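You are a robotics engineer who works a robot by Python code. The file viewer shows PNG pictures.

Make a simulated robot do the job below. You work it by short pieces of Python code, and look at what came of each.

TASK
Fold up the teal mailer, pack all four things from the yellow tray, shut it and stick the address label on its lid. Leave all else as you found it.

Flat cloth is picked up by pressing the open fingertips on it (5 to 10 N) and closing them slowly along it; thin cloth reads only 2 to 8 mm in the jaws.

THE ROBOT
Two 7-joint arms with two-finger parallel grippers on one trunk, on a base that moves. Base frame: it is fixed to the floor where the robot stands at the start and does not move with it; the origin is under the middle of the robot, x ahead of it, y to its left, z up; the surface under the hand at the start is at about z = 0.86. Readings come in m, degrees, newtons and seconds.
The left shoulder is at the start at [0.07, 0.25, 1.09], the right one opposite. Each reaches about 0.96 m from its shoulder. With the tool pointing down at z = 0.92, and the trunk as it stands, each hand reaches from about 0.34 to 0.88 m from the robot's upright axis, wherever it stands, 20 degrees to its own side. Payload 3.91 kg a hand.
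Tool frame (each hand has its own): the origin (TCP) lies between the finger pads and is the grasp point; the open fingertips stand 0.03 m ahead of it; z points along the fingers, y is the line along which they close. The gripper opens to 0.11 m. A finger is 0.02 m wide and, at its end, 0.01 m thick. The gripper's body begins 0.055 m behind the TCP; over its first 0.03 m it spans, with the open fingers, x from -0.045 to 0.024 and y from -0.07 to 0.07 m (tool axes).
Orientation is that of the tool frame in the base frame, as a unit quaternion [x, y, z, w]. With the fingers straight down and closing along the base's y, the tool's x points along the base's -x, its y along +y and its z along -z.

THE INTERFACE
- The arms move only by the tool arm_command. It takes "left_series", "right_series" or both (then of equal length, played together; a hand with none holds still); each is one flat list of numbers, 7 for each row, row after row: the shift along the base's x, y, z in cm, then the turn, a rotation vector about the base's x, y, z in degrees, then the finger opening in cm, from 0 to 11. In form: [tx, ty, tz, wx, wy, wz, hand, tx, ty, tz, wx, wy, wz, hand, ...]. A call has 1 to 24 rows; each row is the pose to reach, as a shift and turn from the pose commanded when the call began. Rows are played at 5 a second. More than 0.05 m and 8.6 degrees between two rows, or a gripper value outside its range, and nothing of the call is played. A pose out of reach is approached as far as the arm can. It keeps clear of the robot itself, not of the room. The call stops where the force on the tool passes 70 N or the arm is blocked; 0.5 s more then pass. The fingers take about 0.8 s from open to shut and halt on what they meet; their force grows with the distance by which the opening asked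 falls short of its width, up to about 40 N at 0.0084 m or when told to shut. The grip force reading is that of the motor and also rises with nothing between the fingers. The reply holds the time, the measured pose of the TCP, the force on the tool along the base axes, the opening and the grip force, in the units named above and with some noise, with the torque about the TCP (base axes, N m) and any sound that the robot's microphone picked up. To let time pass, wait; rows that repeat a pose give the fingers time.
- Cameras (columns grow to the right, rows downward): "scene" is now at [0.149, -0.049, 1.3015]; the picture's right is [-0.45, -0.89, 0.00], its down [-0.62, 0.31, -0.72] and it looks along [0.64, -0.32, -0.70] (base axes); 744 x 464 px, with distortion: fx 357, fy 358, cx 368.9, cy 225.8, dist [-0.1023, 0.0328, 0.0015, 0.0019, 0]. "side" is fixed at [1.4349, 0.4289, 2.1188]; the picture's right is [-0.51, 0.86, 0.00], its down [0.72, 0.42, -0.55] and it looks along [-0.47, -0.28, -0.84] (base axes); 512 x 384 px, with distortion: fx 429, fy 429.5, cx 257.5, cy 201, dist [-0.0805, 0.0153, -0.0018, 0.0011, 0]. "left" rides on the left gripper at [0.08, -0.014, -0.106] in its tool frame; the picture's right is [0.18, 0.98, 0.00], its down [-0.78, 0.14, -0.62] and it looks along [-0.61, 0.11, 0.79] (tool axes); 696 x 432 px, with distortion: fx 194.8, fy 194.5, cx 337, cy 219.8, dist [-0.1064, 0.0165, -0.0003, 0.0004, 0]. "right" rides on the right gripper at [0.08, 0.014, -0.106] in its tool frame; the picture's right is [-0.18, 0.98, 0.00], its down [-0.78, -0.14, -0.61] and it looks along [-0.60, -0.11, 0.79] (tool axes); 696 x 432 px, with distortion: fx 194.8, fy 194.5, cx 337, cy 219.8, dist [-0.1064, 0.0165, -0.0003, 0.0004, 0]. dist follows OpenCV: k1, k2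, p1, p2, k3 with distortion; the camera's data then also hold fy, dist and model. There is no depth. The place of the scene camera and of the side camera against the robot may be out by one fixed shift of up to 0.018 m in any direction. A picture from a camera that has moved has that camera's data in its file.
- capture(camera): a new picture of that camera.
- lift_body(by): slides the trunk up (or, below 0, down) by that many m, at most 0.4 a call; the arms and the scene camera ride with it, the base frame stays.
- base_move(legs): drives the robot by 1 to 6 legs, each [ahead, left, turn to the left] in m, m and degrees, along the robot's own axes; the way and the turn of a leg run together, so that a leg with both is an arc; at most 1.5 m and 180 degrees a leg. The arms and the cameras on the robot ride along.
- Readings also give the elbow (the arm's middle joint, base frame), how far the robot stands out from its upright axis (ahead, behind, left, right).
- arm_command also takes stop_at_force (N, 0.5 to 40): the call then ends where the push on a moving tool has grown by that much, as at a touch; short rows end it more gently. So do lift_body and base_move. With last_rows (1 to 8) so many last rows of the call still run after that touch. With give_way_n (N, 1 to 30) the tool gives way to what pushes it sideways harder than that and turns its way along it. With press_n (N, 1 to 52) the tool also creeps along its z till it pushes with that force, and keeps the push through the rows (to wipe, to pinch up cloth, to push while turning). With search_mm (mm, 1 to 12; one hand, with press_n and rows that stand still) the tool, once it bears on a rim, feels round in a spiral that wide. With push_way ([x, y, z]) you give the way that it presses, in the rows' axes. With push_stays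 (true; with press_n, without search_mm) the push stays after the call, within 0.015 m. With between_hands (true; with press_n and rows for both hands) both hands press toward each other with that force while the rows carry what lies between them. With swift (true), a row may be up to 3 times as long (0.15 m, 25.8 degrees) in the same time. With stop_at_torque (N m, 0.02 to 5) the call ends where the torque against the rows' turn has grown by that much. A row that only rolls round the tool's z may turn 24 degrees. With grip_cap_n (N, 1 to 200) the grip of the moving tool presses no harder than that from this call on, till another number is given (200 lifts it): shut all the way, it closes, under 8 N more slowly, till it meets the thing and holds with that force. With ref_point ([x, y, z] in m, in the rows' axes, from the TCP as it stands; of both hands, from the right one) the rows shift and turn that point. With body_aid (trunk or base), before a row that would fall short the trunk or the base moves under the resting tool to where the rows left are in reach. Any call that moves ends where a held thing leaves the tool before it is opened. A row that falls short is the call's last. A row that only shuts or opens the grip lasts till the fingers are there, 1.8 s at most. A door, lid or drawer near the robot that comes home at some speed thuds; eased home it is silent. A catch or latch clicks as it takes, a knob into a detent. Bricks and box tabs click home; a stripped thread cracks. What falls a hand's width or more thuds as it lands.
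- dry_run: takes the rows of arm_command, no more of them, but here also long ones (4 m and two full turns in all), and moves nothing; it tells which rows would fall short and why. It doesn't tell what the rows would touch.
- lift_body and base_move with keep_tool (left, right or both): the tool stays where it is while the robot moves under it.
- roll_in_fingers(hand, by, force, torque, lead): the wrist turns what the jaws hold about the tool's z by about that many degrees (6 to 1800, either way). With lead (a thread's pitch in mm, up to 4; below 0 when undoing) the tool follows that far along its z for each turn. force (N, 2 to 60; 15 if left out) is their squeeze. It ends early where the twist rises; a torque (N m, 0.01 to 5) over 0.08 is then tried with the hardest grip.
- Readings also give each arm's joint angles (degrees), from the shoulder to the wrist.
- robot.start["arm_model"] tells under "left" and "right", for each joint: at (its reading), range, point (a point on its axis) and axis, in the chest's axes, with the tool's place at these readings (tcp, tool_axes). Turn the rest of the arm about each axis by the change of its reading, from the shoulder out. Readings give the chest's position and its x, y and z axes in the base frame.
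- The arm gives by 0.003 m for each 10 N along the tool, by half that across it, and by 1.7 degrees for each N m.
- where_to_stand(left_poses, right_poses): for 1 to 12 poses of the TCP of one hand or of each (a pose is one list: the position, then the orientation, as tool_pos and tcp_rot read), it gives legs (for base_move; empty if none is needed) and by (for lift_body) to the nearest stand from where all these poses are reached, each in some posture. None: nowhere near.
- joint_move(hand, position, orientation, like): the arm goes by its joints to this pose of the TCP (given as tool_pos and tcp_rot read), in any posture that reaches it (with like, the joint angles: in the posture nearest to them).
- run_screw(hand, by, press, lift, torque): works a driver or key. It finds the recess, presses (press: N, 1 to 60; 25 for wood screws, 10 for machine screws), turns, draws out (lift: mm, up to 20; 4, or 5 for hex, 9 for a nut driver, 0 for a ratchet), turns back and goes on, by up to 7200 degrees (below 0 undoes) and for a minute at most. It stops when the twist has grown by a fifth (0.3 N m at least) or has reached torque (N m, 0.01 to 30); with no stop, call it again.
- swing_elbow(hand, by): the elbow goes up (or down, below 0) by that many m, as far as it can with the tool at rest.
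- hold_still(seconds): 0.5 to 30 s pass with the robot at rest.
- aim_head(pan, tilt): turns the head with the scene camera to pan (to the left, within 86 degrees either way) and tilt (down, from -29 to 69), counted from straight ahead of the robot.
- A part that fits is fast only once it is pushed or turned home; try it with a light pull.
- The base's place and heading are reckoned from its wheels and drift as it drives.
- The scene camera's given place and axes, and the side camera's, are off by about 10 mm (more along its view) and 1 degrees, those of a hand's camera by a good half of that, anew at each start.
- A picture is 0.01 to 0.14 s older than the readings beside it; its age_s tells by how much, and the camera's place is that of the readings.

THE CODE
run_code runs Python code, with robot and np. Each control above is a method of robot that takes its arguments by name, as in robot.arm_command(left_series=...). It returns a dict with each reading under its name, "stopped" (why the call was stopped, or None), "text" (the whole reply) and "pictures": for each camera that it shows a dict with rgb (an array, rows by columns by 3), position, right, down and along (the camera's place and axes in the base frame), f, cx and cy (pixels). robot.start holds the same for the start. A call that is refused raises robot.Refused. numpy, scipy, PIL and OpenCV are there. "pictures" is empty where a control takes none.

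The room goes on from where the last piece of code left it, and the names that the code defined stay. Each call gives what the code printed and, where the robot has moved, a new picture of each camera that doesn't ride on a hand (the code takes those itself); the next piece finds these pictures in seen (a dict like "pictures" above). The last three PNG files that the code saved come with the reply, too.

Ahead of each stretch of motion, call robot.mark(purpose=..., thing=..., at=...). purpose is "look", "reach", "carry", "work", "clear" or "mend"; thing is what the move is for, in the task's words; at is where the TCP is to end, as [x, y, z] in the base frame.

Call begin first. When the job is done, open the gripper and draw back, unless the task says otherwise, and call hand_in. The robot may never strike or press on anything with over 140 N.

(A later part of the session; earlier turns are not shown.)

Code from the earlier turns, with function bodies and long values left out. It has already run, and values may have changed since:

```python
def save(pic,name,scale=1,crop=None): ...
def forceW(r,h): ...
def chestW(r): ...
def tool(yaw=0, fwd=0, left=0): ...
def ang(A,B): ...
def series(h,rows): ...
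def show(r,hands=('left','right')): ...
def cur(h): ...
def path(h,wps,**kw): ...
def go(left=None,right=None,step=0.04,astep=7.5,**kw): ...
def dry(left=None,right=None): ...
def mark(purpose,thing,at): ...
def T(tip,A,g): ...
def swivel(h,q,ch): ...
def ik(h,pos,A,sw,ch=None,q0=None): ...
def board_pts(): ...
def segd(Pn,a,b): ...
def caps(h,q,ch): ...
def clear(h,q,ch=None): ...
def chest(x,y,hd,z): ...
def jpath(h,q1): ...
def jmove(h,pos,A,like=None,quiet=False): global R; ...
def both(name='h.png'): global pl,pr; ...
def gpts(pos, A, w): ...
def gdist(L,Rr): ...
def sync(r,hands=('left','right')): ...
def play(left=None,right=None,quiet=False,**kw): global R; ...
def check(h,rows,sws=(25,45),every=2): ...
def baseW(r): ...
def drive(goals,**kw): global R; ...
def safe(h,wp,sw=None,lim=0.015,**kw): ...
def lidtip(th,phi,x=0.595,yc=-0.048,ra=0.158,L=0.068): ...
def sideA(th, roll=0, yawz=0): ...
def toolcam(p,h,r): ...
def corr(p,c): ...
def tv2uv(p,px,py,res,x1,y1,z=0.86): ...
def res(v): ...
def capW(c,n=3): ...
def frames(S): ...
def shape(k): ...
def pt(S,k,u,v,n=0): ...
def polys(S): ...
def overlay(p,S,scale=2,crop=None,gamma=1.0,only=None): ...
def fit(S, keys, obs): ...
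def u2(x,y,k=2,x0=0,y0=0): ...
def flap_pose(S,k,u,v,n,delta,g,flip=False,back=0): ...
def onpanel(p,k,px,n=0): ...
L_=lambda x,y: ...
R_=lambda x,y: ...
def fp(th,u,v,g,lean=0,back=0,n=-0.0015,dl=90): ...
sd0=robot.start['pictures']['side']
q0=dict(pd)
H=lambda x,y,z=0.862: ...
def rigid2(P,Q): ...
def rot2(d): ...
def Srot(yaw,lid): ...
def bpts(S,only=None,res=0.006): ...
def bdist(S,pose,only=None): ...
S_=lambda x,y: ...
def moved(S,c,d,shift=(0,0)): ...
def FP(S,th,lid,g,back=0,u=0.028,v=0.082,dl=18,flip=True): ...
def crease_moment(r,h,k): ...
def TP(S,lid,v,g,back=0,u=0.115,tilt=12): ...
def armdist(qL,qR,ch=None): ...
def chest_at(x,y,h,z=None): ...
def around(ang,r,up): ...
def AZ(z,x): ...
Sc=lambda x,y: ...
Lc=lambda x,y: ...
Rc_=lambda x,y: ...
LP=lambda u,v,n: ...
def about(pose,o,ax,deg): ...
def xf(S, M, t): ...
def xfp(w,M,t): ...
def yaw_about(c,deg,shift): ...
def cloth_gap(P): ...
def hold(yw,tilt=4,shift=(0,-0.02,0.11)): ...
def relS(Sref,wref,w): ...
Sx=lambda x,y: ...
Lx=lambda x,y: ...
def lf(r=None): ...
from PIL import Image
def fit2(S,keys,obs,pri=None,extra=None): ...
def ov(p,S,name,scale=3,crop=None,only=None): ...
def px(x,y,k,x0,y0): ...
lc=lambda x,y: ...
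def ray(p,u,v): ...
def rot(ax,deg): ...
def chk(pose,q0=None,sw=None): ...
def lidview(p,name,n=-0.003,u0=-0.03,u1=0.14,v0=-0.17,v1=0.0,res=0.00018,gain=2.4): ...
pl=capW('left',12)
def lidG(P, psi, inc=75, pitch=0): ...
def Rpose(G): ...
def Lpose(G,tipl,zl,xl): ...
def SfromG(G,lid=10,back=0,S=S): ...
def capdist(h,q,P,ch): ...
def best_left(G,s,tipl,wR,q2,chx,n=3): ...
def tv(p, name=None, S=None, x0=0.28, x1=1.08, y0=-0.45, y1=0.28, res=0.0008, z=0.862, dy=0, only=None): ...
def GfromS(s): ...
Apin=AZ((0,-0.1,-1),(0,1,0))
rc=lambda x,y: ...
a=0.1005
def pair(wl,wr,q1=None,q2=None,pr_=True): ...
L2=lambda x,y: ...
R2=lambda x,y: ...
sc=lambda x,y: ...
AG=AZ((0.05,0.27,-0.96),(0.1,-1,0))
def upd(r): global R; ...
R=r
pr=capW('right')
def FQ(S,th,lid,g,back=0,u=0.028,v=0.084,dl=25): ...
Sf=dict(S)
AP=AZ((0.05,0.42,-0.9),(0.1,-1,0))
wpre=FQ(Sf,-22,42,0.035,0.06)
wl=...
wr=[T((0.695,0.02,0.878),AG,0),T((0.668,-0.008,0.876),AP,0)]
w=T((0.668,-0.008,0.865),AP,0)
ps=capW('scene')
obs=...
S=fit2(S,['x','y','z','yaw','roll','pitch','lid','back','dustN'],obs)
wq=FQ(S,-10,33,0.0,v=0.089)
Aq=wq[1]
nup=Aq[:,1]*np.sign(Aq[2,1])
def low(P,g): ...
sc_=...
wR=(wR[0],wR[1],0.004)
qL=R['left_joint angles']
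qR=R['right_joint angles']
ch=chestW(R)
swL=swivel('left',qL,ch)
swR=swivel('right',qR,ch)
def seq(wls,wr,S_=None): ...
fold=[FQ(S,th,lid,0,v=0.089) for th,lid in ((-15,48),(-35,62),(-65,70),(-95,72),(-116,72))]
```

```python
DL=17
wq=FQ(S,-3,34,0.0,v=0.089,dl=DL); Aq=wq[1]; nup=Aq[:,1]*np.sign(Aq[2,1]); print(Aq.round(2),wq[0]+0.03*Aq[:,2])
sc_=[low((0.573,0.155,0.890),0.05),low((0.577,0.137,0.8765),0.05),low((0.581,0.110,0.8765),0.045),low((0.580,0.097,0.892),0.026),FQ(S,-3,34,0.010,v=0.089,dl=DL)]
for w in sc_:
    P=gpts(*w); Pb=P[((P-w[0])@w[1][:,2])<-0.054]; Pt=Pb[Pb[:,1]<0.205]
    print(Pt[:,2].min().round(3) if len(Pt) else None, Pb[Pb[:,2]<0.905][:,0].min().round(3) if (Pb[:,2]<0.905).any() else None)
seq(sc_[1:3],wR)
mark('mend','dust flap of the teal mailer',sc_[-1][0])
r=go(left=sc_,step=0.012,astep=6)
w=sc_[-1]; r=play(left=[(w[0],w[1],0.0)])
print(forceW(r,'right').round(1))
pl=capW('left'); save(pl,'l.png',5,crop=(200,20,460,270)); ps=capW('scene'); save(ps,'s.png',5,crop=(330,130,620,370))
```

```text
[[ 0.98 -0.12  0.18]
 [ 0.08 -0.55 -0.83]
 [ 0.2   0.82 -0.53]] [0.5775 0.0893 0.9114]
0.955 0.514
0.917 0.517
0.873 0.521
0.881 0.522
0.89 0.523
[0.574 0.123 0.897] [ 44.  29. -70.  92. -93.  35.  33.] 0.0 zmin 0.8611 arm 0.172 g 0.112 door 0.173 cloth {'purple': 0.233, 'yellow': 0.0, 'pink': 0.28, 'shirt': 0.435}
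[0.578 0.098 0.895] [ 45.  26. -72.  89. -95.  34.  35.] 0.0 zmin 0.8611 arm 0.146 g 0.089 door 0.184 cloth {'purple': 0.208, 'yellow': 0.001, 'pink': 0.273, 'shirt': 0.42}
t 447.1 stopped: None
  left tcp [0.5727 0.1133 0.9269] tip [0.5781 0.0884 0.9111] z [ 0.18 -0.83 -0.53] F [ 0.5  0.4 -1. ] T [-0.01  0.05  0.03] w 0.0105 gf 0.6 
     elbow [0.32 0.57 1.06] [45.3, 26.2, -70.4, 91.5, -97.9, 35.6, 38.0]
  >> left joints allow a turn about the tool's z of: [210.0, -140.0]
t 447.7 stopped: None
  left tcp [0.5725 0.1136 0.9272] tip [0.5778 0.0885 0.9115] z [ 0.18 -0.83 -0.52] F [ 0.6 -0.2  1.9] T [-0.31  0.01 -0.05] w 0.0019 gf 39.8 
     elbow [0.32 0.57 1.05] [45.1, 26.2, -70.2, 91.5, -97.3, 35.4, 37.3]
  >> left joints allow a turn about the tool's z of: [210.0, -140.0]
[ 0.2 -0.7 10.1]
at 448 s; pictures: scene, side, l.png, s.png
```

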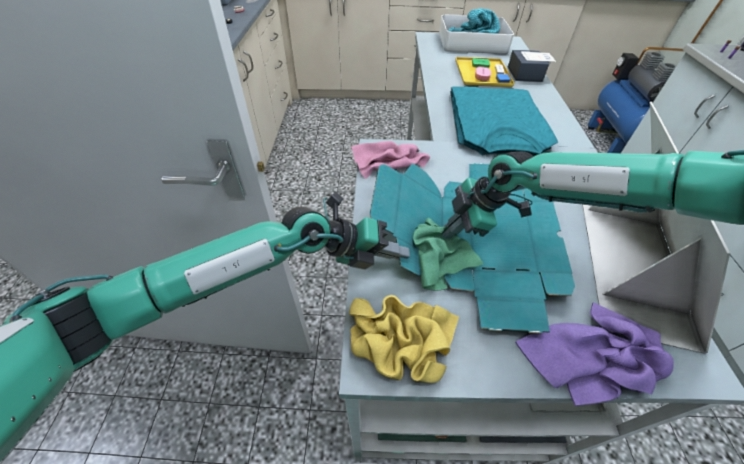

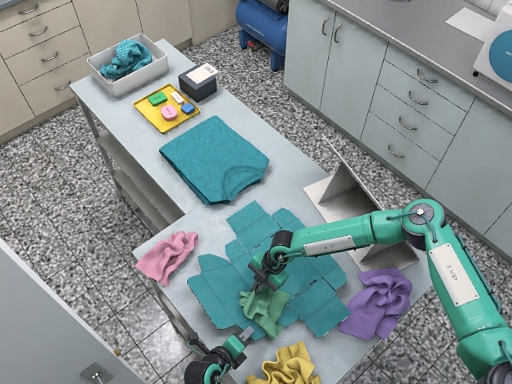

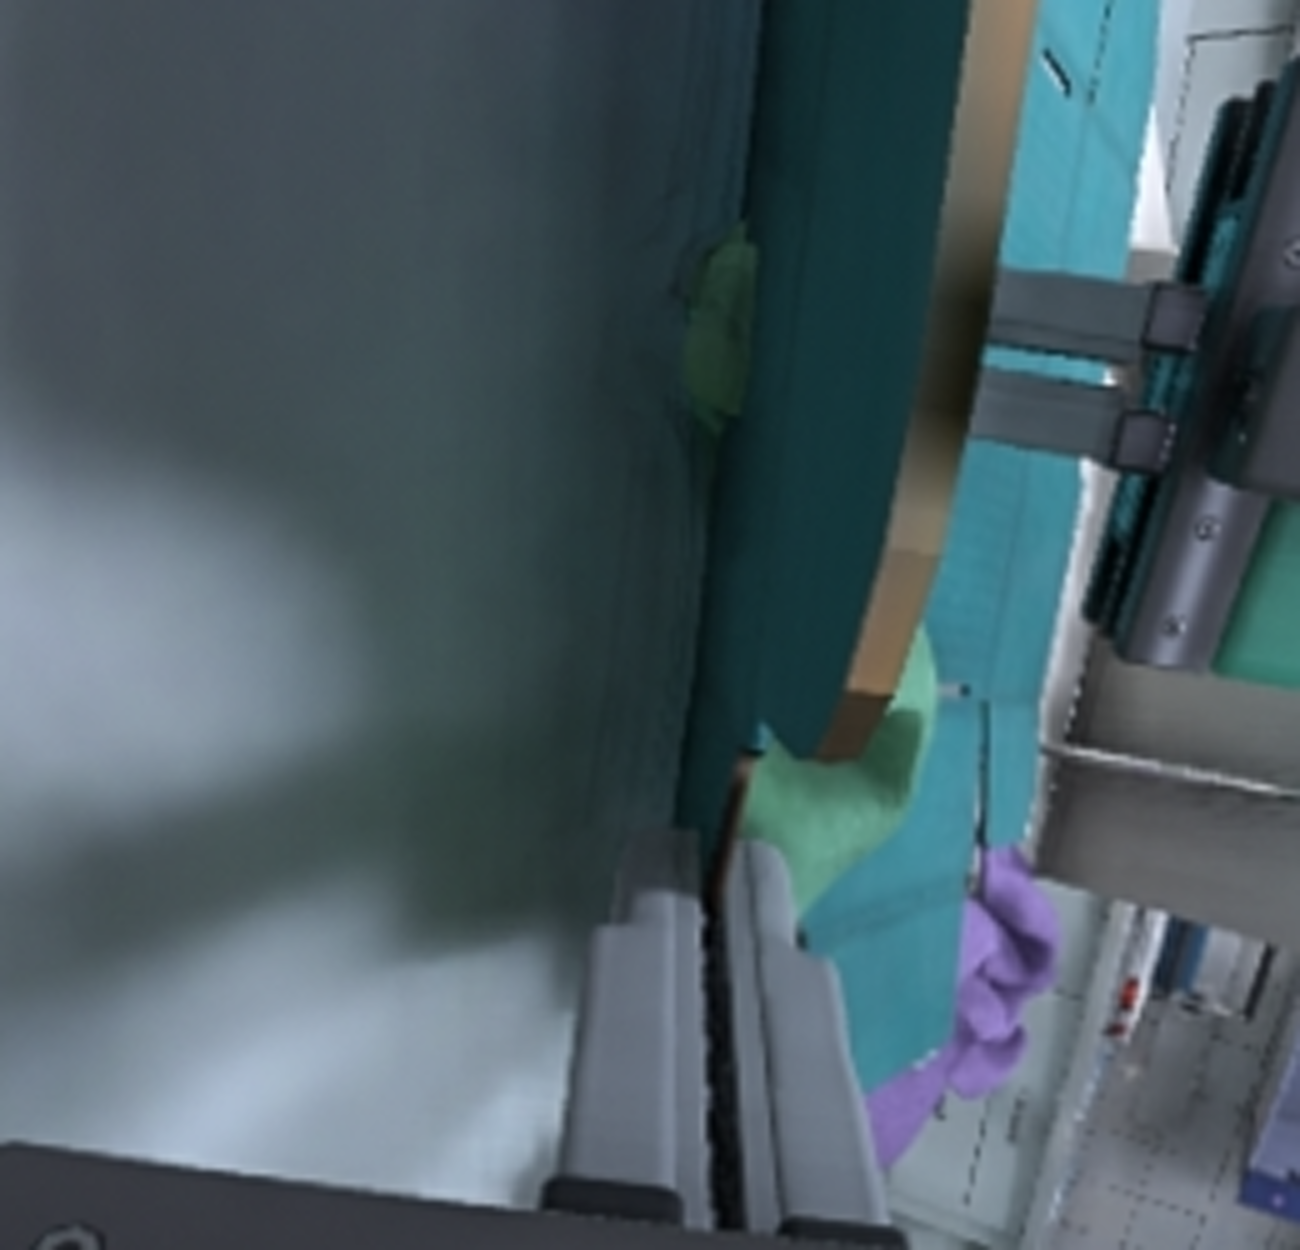

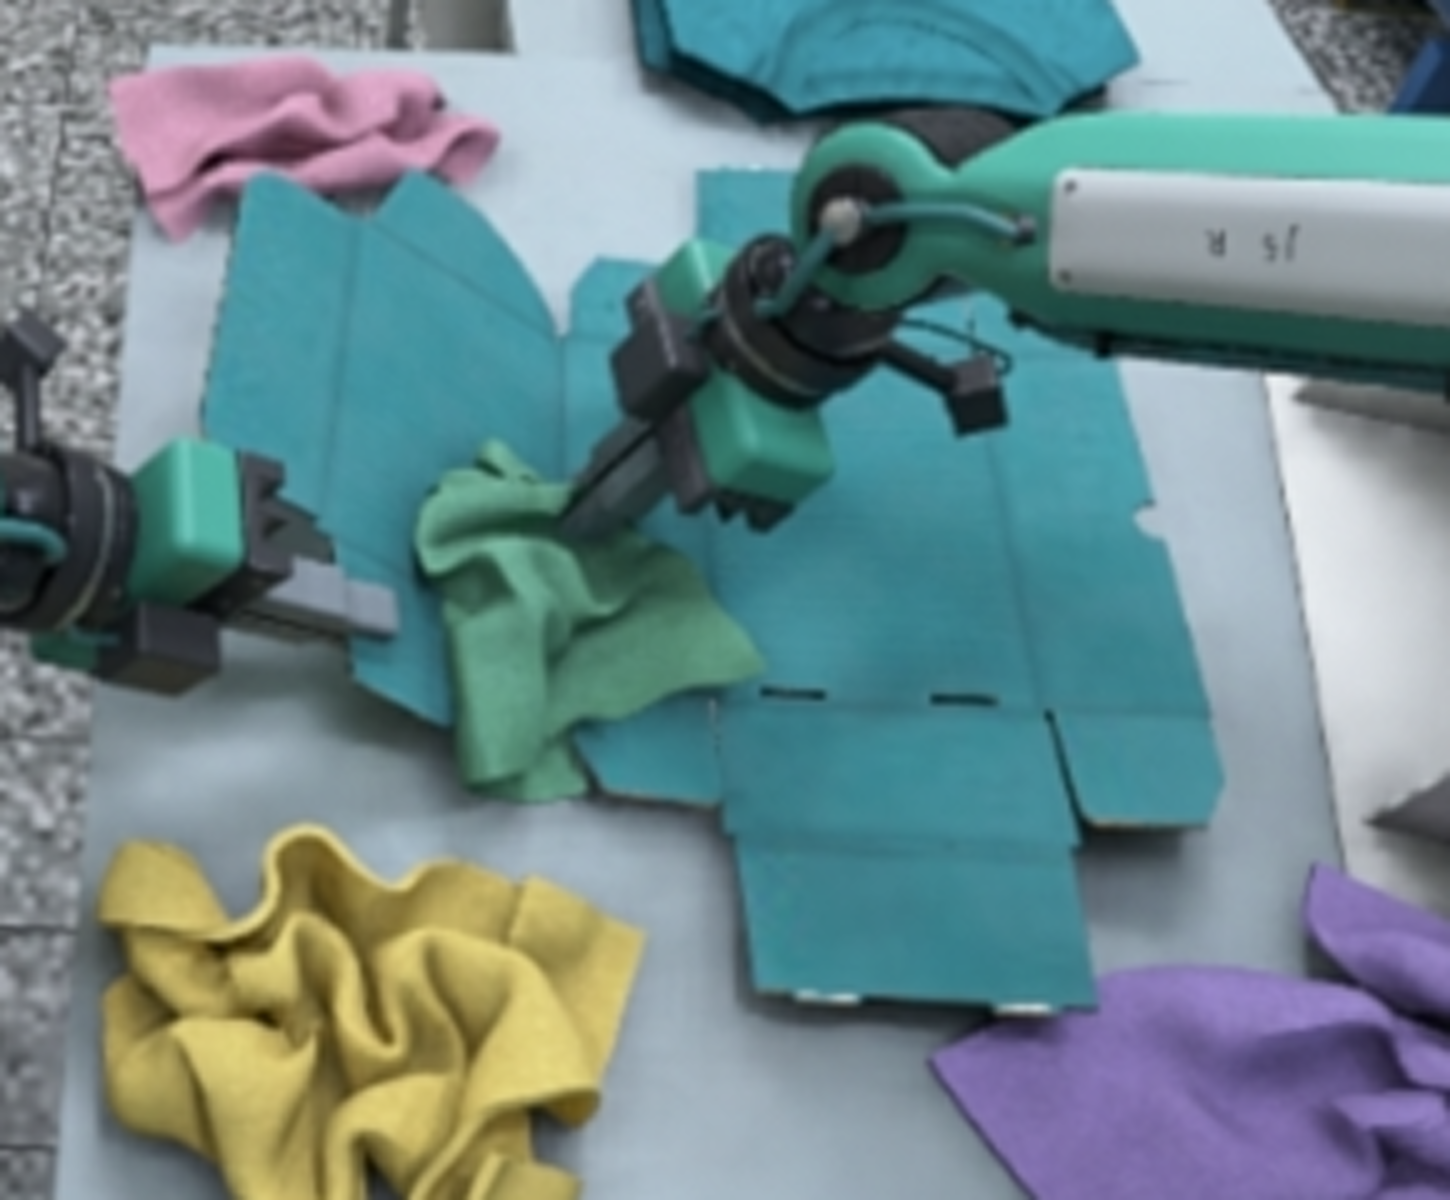

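```python
fold=[FQ(S,th,lid,0,v=0.089,dl=DL) for th,lid in ((-6,46),(-18,58),(-38,68),(-60,72),(-80,73),(-97,73),(-114,73),(-98,73),(-84,73))]
qL=R['left_joint angles']; qR=R['right_joint angles']; ch=chestW(R); swL=swivel('left',qL,ch); swR=swivel('right',qR,ch)
seq([fold[i] for i in (0,2,4,6)],wR)
assert min(gdist(w,wR) for w in fold)>0.025
mark('mend','dust flap of the teal mailer',fold[-1][0])
r=go(left=fold[:7],step=0.02,astep=7.5)
print(forceW(r,'right').round(1))
pl=capW('left'); save(pl,'l.png',5,crop=(200,60,480,280)); ps=capW('scene'); save(ps,'s.png',5,crop=(330,130,620,370))
```

```text
[0.576 0.079 0.925] [  50.   23.  -72.   94. -113.   46.   50.] 0.0 zmin 0.9109 arm 0.12 g 0.077 door 0.209 cloth None
[0.581 0.063 0.939] [  56.   17.  -73.   92. -117.   62.   22.] 0.0 zmin 0.9294 arm 0.105 g 0.057 door 0.216 cloth None
[0.599 0.063 0.941] [  59.   13.  -71.   80. -102.   67.  -32.] 0.0 zmin 0.9338 arm 0.092 g 0.061 door 0.182 cloth None
[0.615 0.058 0.941] [ 62.   8. -71.  67. -92.  75. -74.] 0.0 zmin 0.9338 arm 0.069 g 0.048 door 0.165 cloth None
t 452.0 stopped: None
  left tcp [0.619  0.0758 0.9699] tip [0.6134 0.0605 0.9447] z [-0.19 -0.51 -0.84] F [-5.7  9.   8.3] T [-0.24 -0.5   0.06] w 0.002 gf 39.6 
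     elbow [0.43 0.47 1.16] [68.0, 9.8, -81.5, 68.4, -83.5, 68.2, -74.1]
  >> left joints allow a turn about the tool's z of: [90.0, -250.0]
[ 3.  -7.9  8.7]
at 452 s; pictures: scene, side, l.png, s.png
```

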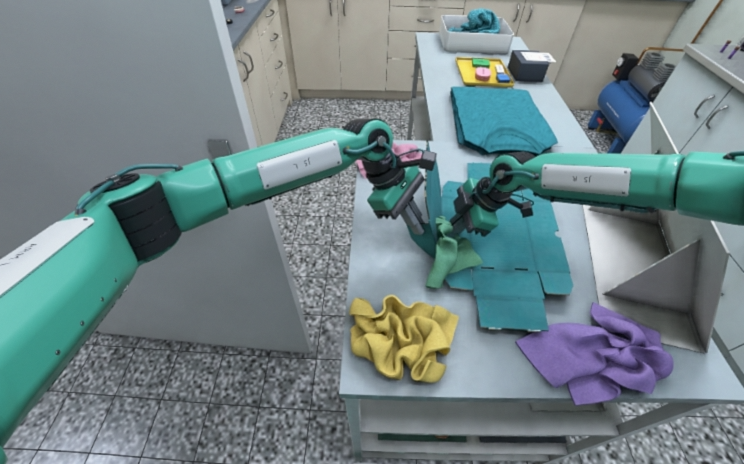

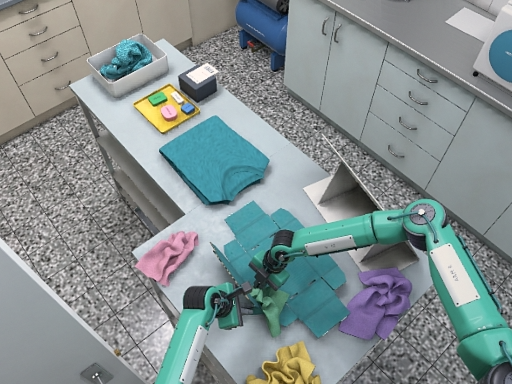

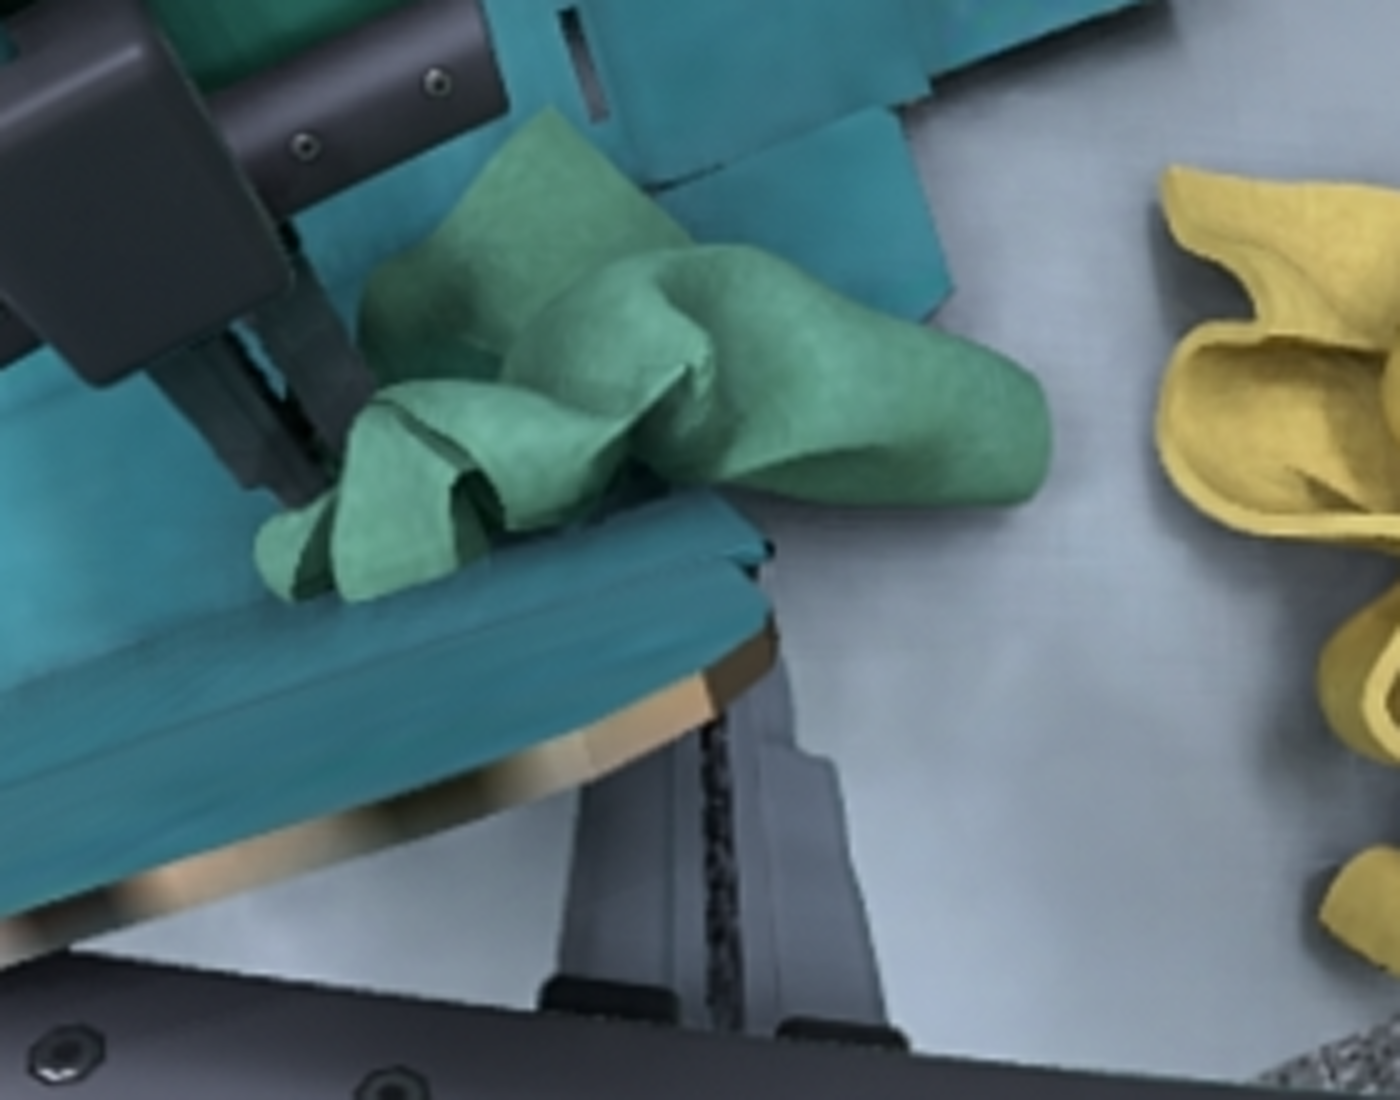

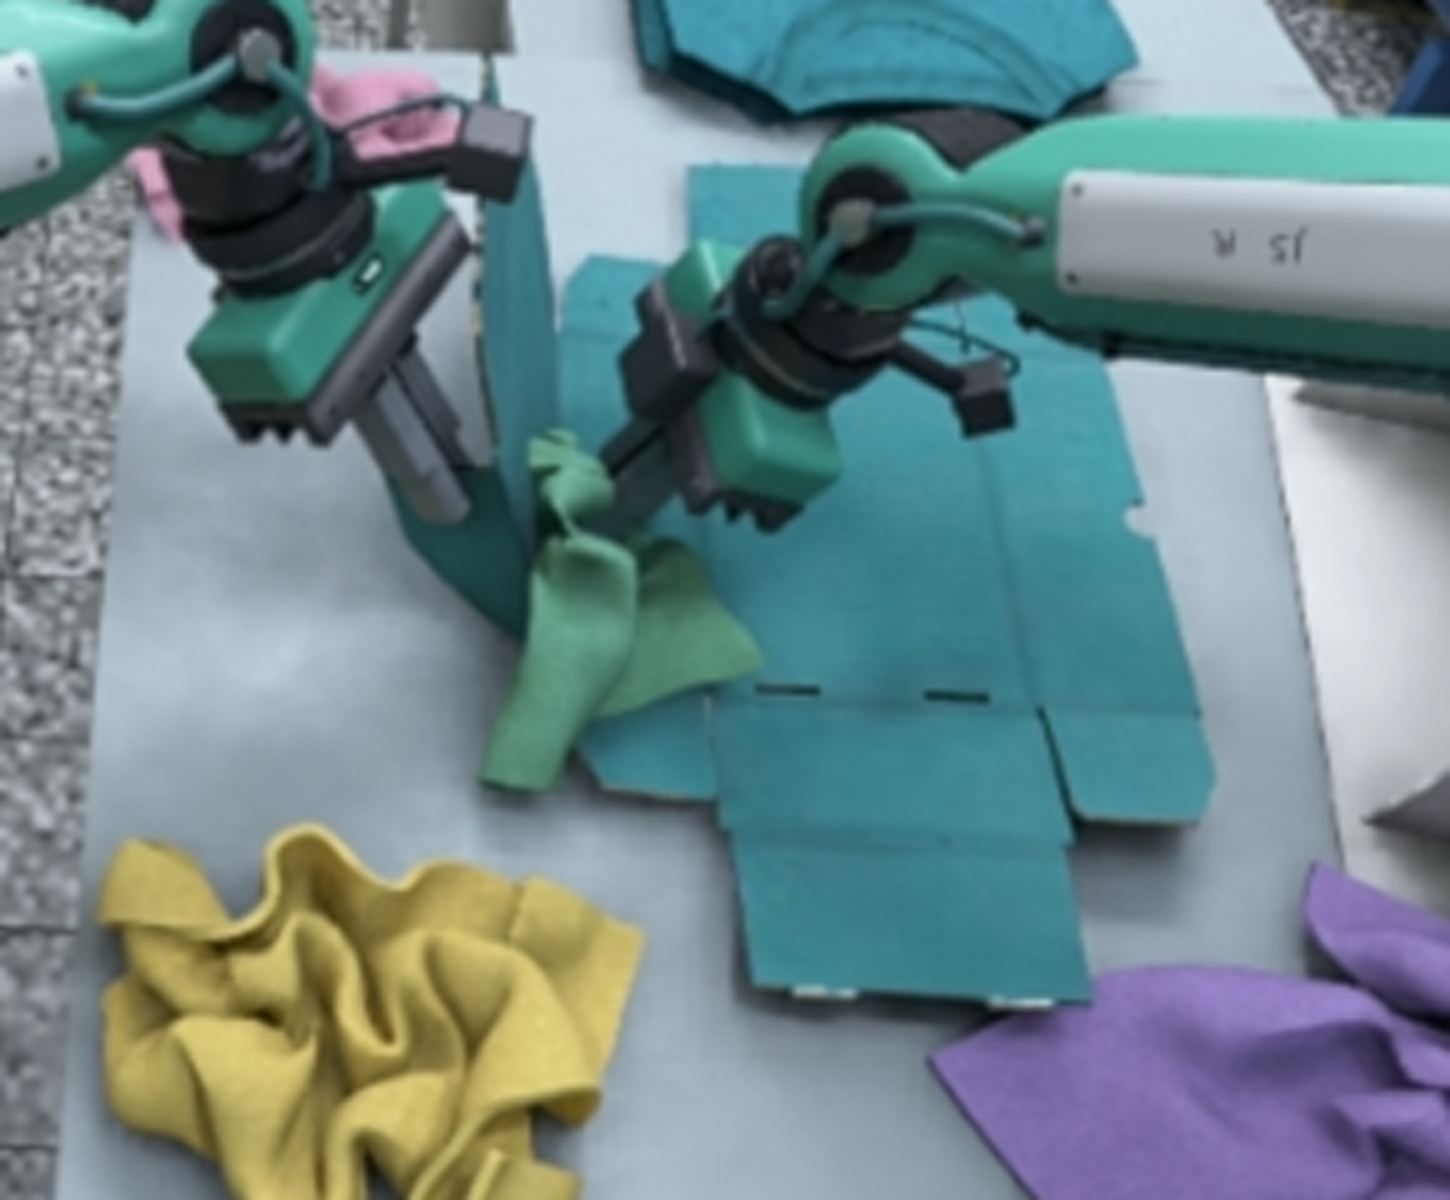

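```python
back_=[FQ(S,th,lid,0,v=0.089,dl=DL) for th,lid in ((-95,69),(-70,66),(-45,65),(-20,64),(8,62))]
mark('mend','dust flap of the teal mailer',back_[-1][0])
r=go(left=back_,step=0.02,astep=8)
print(forceW(r,'right').round(1))
pl=capW('left'); save(pl,'l.png',4,crop=(160,0,480,280)); ps=capW('scene'); save(ps,'s.png',5,crop=(330,130,620,370))
# lid frame relative to the left hand with the flap at -3
Sq=dict(S); Sq.update(lid=34,dustN=-3); Gq=GfromS(Sq); wq=FQ(S,-3,34,0,v=0.089,dl=DL)
relLp=Gq[1].T@(wq[0]-Gq[0]); relLA=Gq[1].T@wq[1]
def lidM(psi,inc): return rot([0,0,1],psi)@np.c_[[0,np.cos(np.radians(inc)),np.sin(np.radians(inc))],[1,0,0],[0,-np.sin(np.radians(inc)),np.cos(np.radians(inc))]]
def Lfrom(o,psi,inc): M=lidM(psi,inc); return (np.array(o)+M@relLp,M@relLA,0)
print(Gq[0])
wl1=Lfrom((0.70,0.003,0.878),-6,45); wl2=Lfrom((0.722,0.02,0.893),-2,21)
qL=R['left_joint angles']; qR=R['right_joint angles']; ch=chestW(R); swL=swivel('left',qL,ch); swR=swivel('right',qR,ch); print(swL,swR)
drag=[T((0.698,0.003,0.907),AP,0),T((0.70,-0.05,0.912),AZ((0.05,0.25,-1),(0.1,-1,0)),0),T((0.69,-0.11,0.92),AZ((0.05,0.05,-1),(0.1,-1,0)),0),T((0.68,-0.18,0.932),AZ((0.05,-0.15,-1),(0.1,-1,0)),0),T((0.675,-0.25,0.947),AZ((0.05,-0.35,-1),(0.1,-1,0)),0),T((0.675,-0.31,0.965),AZ((0.05,-0.55,-1),(0.1,-1,0)),0)]
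seq([wl1,wl2],drag[0])
for sw in (swR,swR+12):
    print([clear('right',ik('right',w[0],w[1],sw,ch,qR)[0])[0].tolist() for w in drag[2:]])
```

```text
t 455.6 stopped: None
  left tcp [0.5667 0.0666 0.9719] tip [0.5734 0.053  0.946 ] z [ 0.23 -0.45 -0.86] F [-1.4  3.2  6.3] T [-0.34  0.09 -0.07] w 0.0019 gf 40.1 
     elbow [0.4  0.51 1.12] [61.0, 15.6, -79.9, 95.1, -123.8, 64.0, 79.2]
  >> left joints allow a turn about the tool's z of: [300.0, -130.0]
[ 2.2 -2.8  9.7]
[ 0.6939 -0.0021  0.8627]
-21.569884028655096 18.831449217237935
[0.58  0.081 0.939] [  55.   25.  -77.   96. -113.   42.   59.] 0.0 zmin 0.9249 arm 0.121 g 0.087 door 0.207 cloth None
[0.597 0.109 0.922] [ 46.  29. -74.  88. -68.  22.  16.] 0.0 zmin 0.878 arm 0.17 g 0.12 door 0.168 cloth {'purple': 0.216, 'yellow': 0.007, 'pink': 0.262, 'shirt': 0.407}
[[0.085, 0.077, 0.21, 0.235, 0.175], [0.095, 0.071, 0.178, 0.187, 0.126], [0.103, 0.062, 0.136, 0.139, 0.079], [0.109, 0.054, 0.099, 0.098, 0.043]]
[[0.128, 0.109, 0.21, 0.235, 0.175], [0.135, 0.1, 0.178, 0.187, 0.126], [0.141, 0.087, 0.136, 0.139, 0.079], [0.144, 0.075, 0.099, 0.098, 0.043]]
at 456 s; pictures: scene, side, l.png, s.png
```

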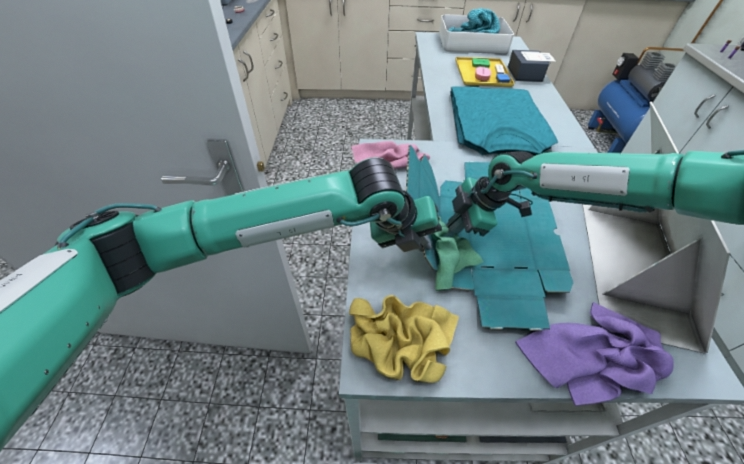

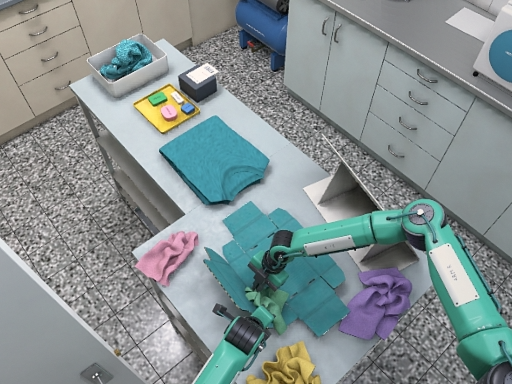

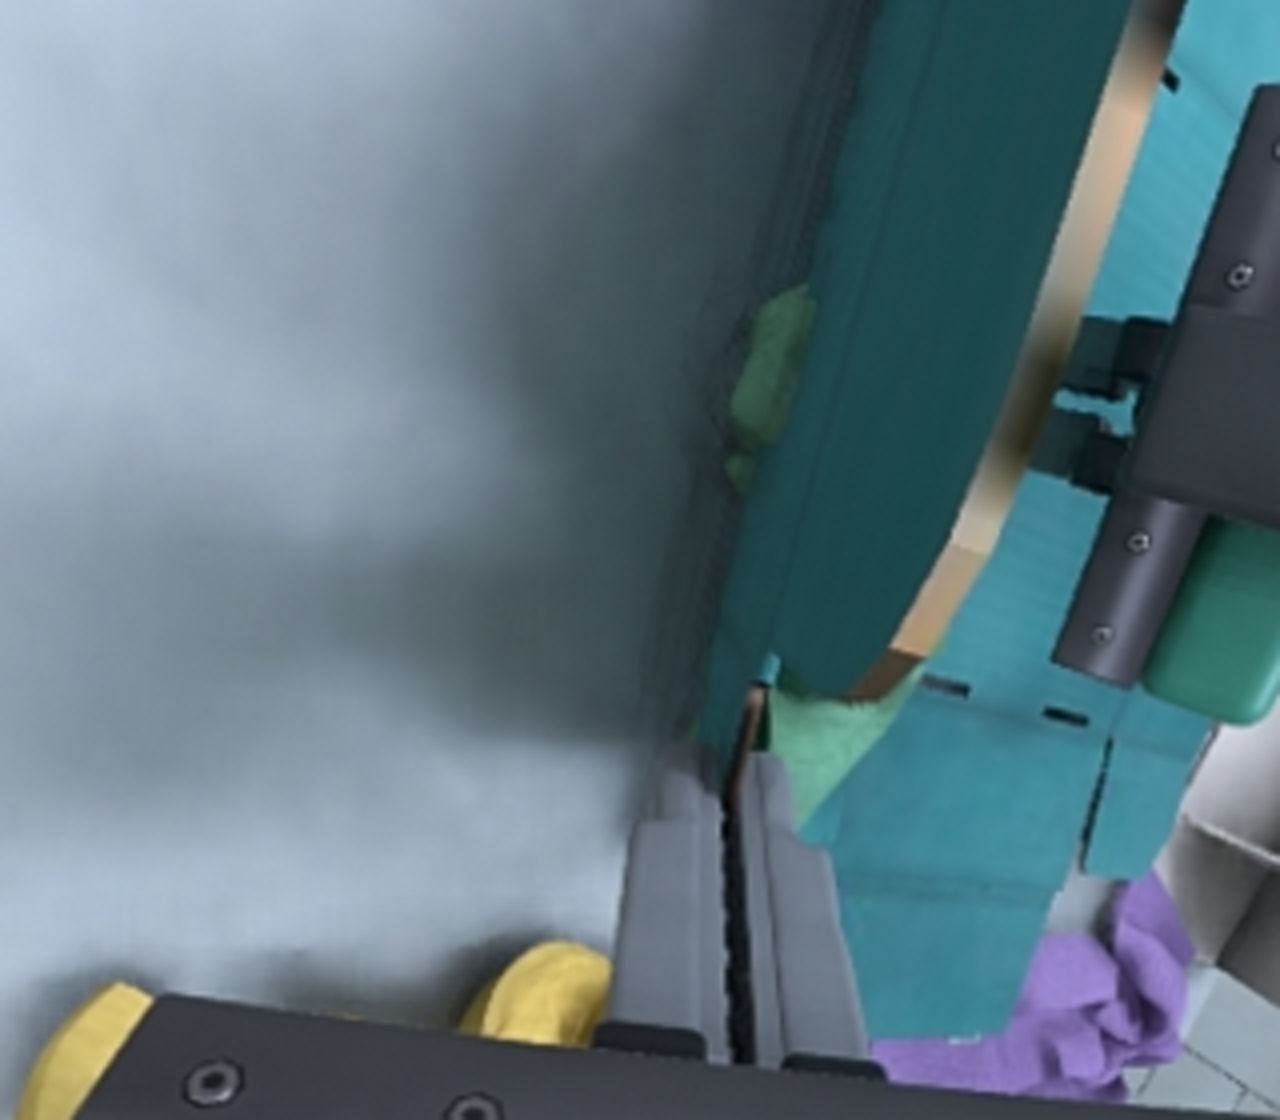

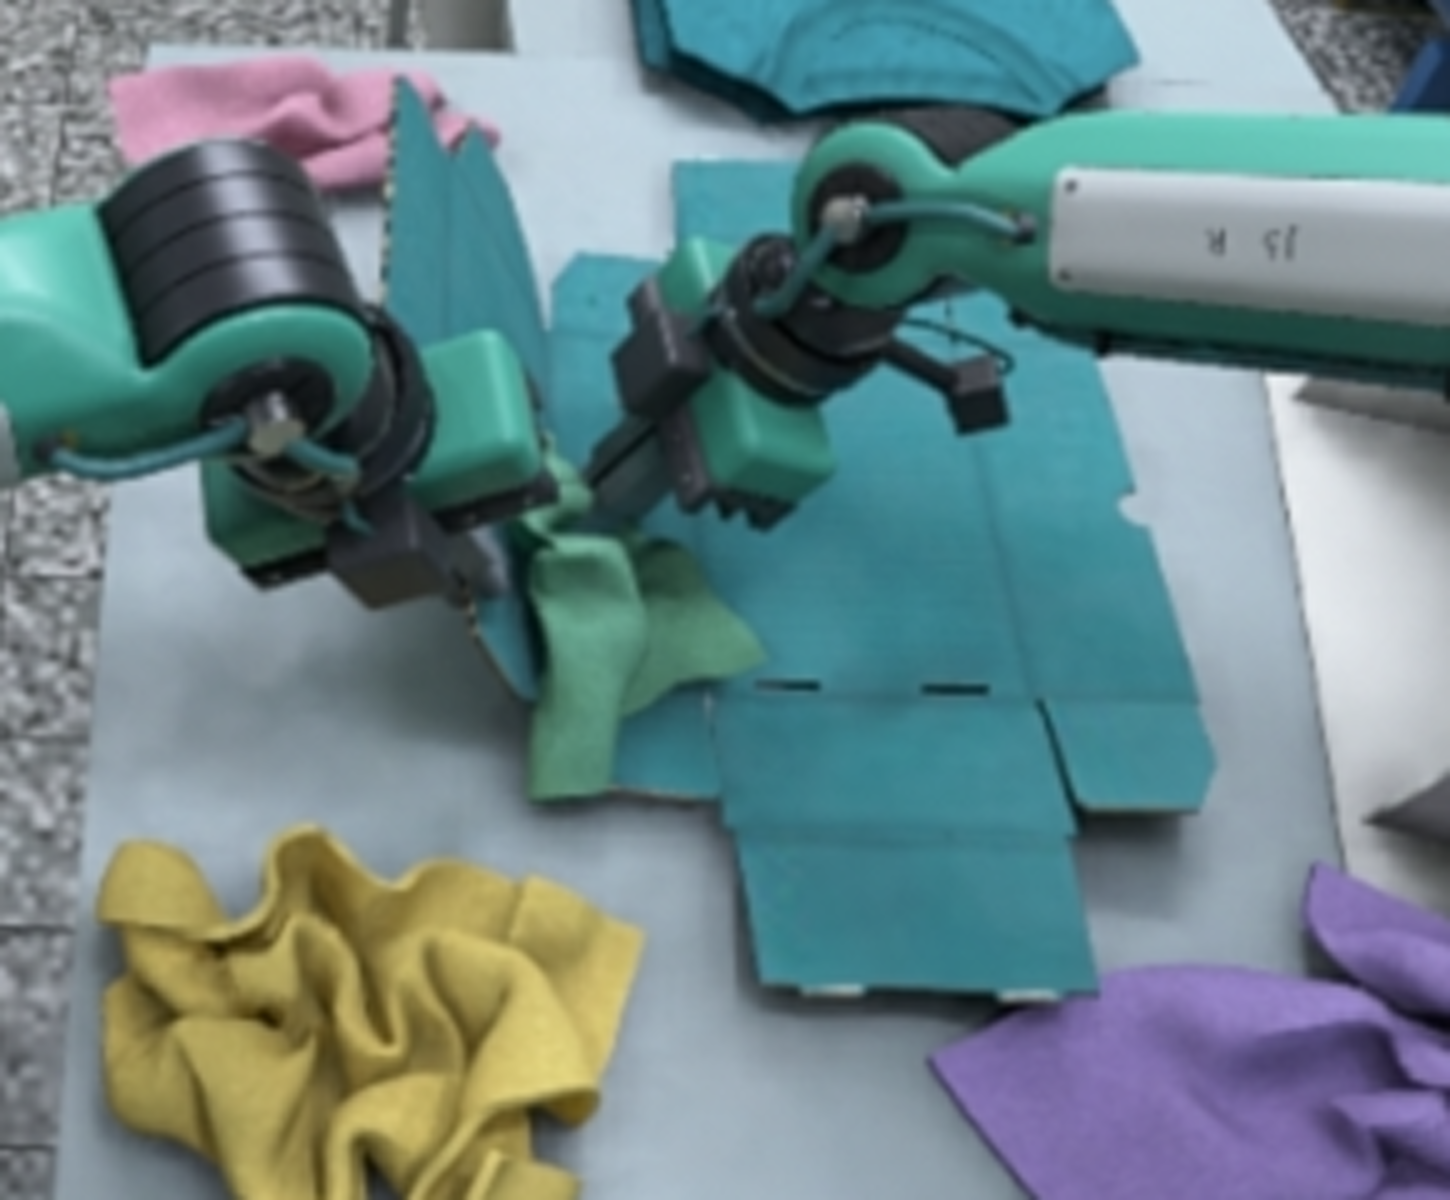

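```python
mark('mend','green cloth caught in the teal mailer',drag[1][0])
r=go(left=[wl1,wl2],right=[T((0.678,-0.008,0.890),AP,0),drag[0]],step=0.012,astep=4,quiet=True)
print(forceW(r,'left').round(1),forceW(r,'right').round(1))
pl0=capW('left')
r=go(right=drag[1:3],step=0.012,stop_at_force=7)
print(forceW(r,'left').round(1),r['left_wrist_torque'])
both('a.png'); ps=capW('scene'); save(ps,'s.png',5,crop=(330,130,620,370))
```

```text
[ 0.8 -3.3 -0.9] [-0.6  3.2 -0.1]
t 460.4 stopped: stopped in row 3 (right hand): the force on the tool changed by as much as was asked; the commanded pose now lies on the row's line, as far along as the tool got
  right tcp [ 0.6958 -0.0229  0.9351] tip [ 0.6971 -0.012   0.9072] z [ 0.04  0.36 -0.93] F [-0.8  3.3  0.8] T [0.07 0.01 0.06] w 0.0039 gf 39.9 
     elbow [ 0.42 -0.31  1.27] [84.9, 35.9, -111.9, 75.7, -69.9, 49.6, 115.8]
  >> right joints allow a turn about the tool's z of: [60.0, -290.0]
  >> stopped in row 3 (right hand): the force on the tool changed by as much as was asked; the commanded pose now lies on the row's line, as far along as the tool got
[ 0.2 -4.4 -0.3] [-0.01, -0.1, -0.31]
at 460 s; pictures: scene, side, a.png, s.png
```

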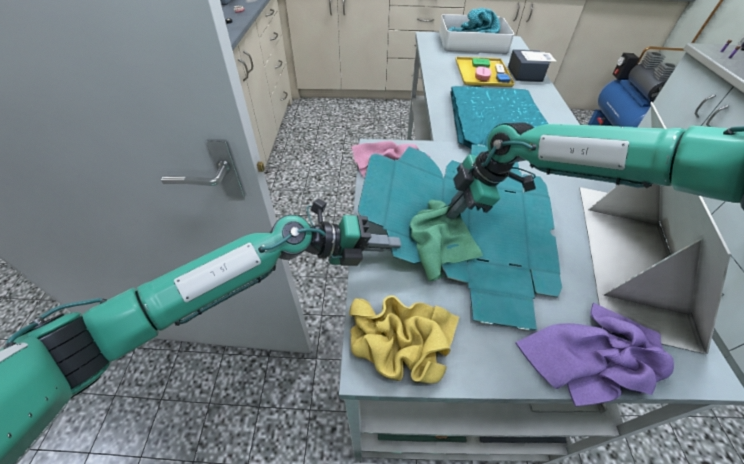

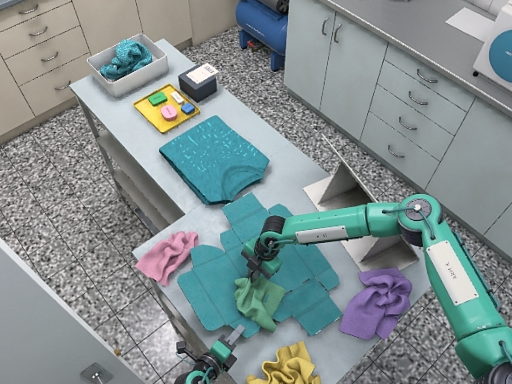

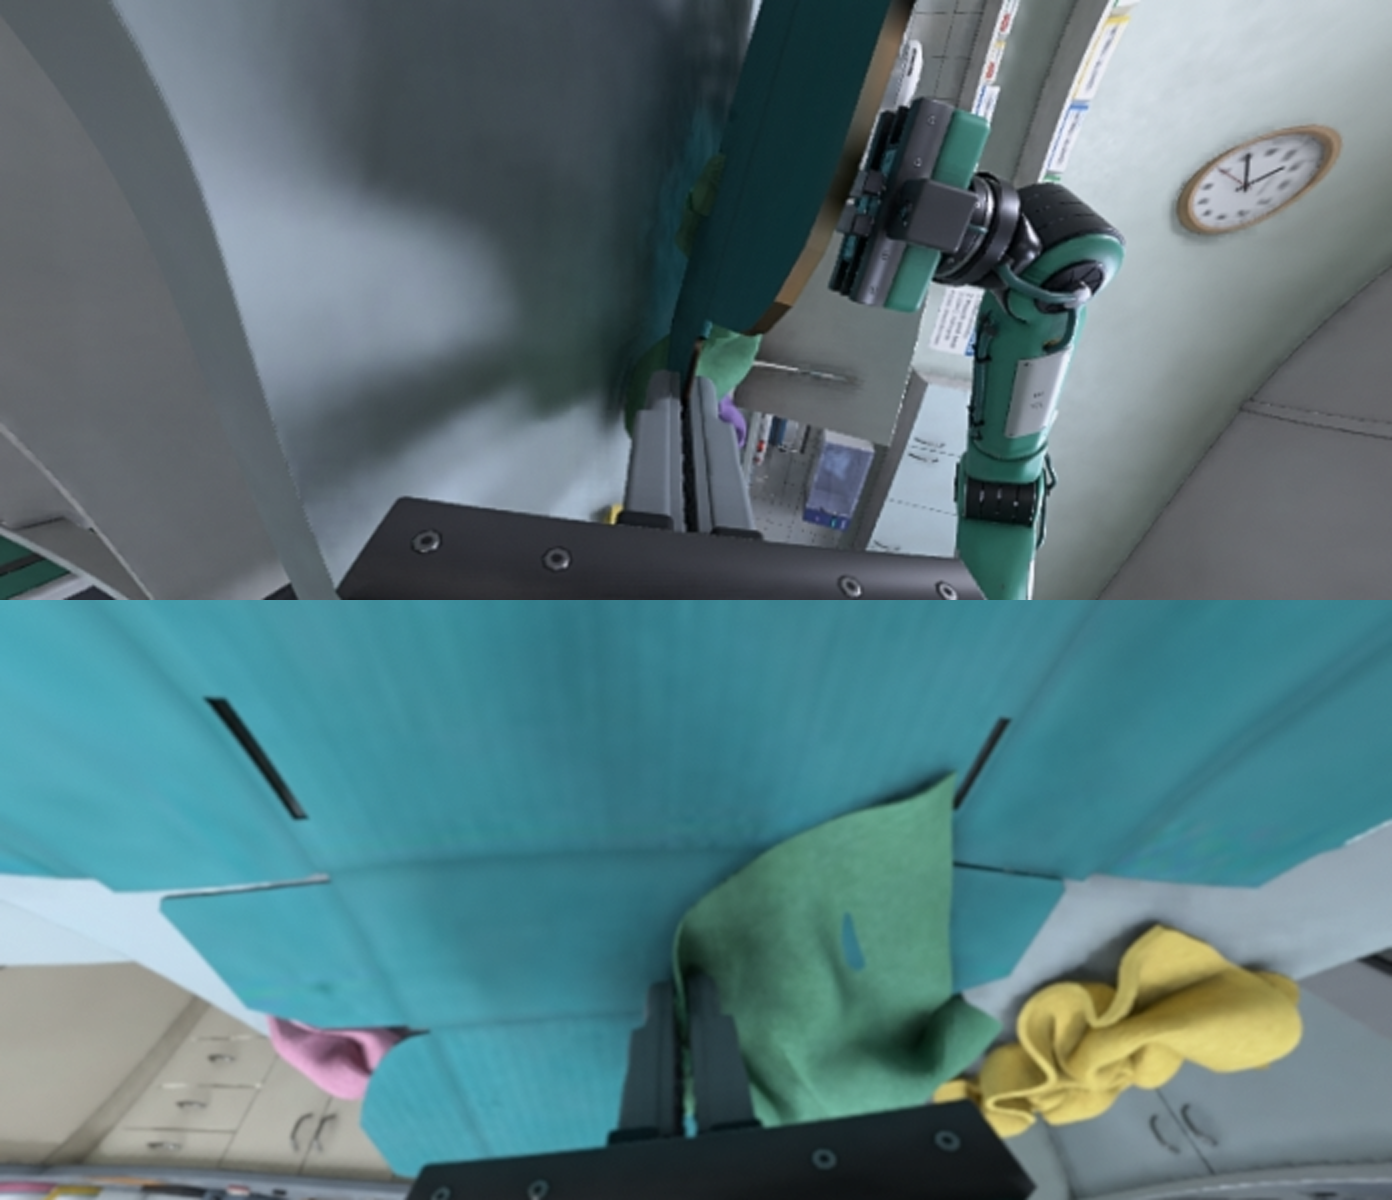

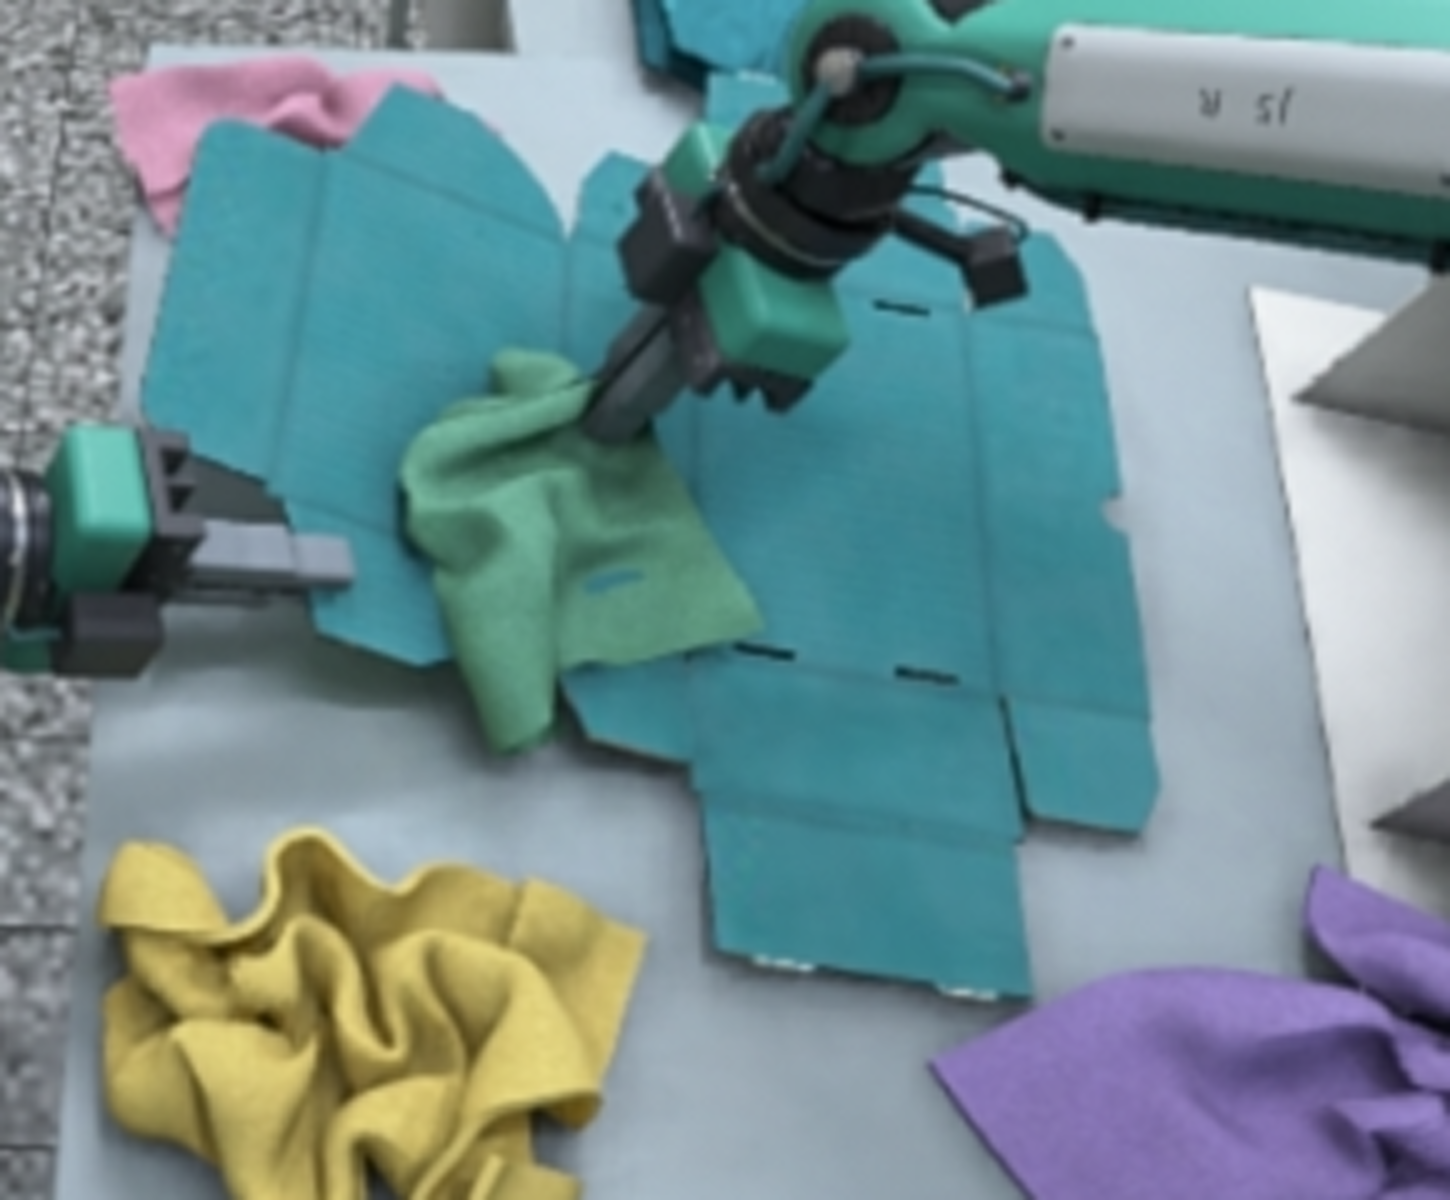

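```python
sd=capW('side',4); ps=capW('scene',4)
A_=tv(sd,None,None,x0=0.85,x1=1.40,y0=-0.5,y1=0.05,res=0.0008,z=0.87,dy=0.022); B_=tv(q0 if 'position' in q0 else sd0,None,None,x0=0.85,x1=1.40,y0=-0.5,y1=0.05,res=0.0008,z=0.87,dy=0.022)
Image.fromarray(np.hstack([A_,B_])).save('t1.png'); save(ps,'s.png',7,crop=(420,70,580,200)); pr=capW('right'); save(pr,'r.png',2)
```

```text
at 460 s; pictures: t1.png, s.png, r.png
```

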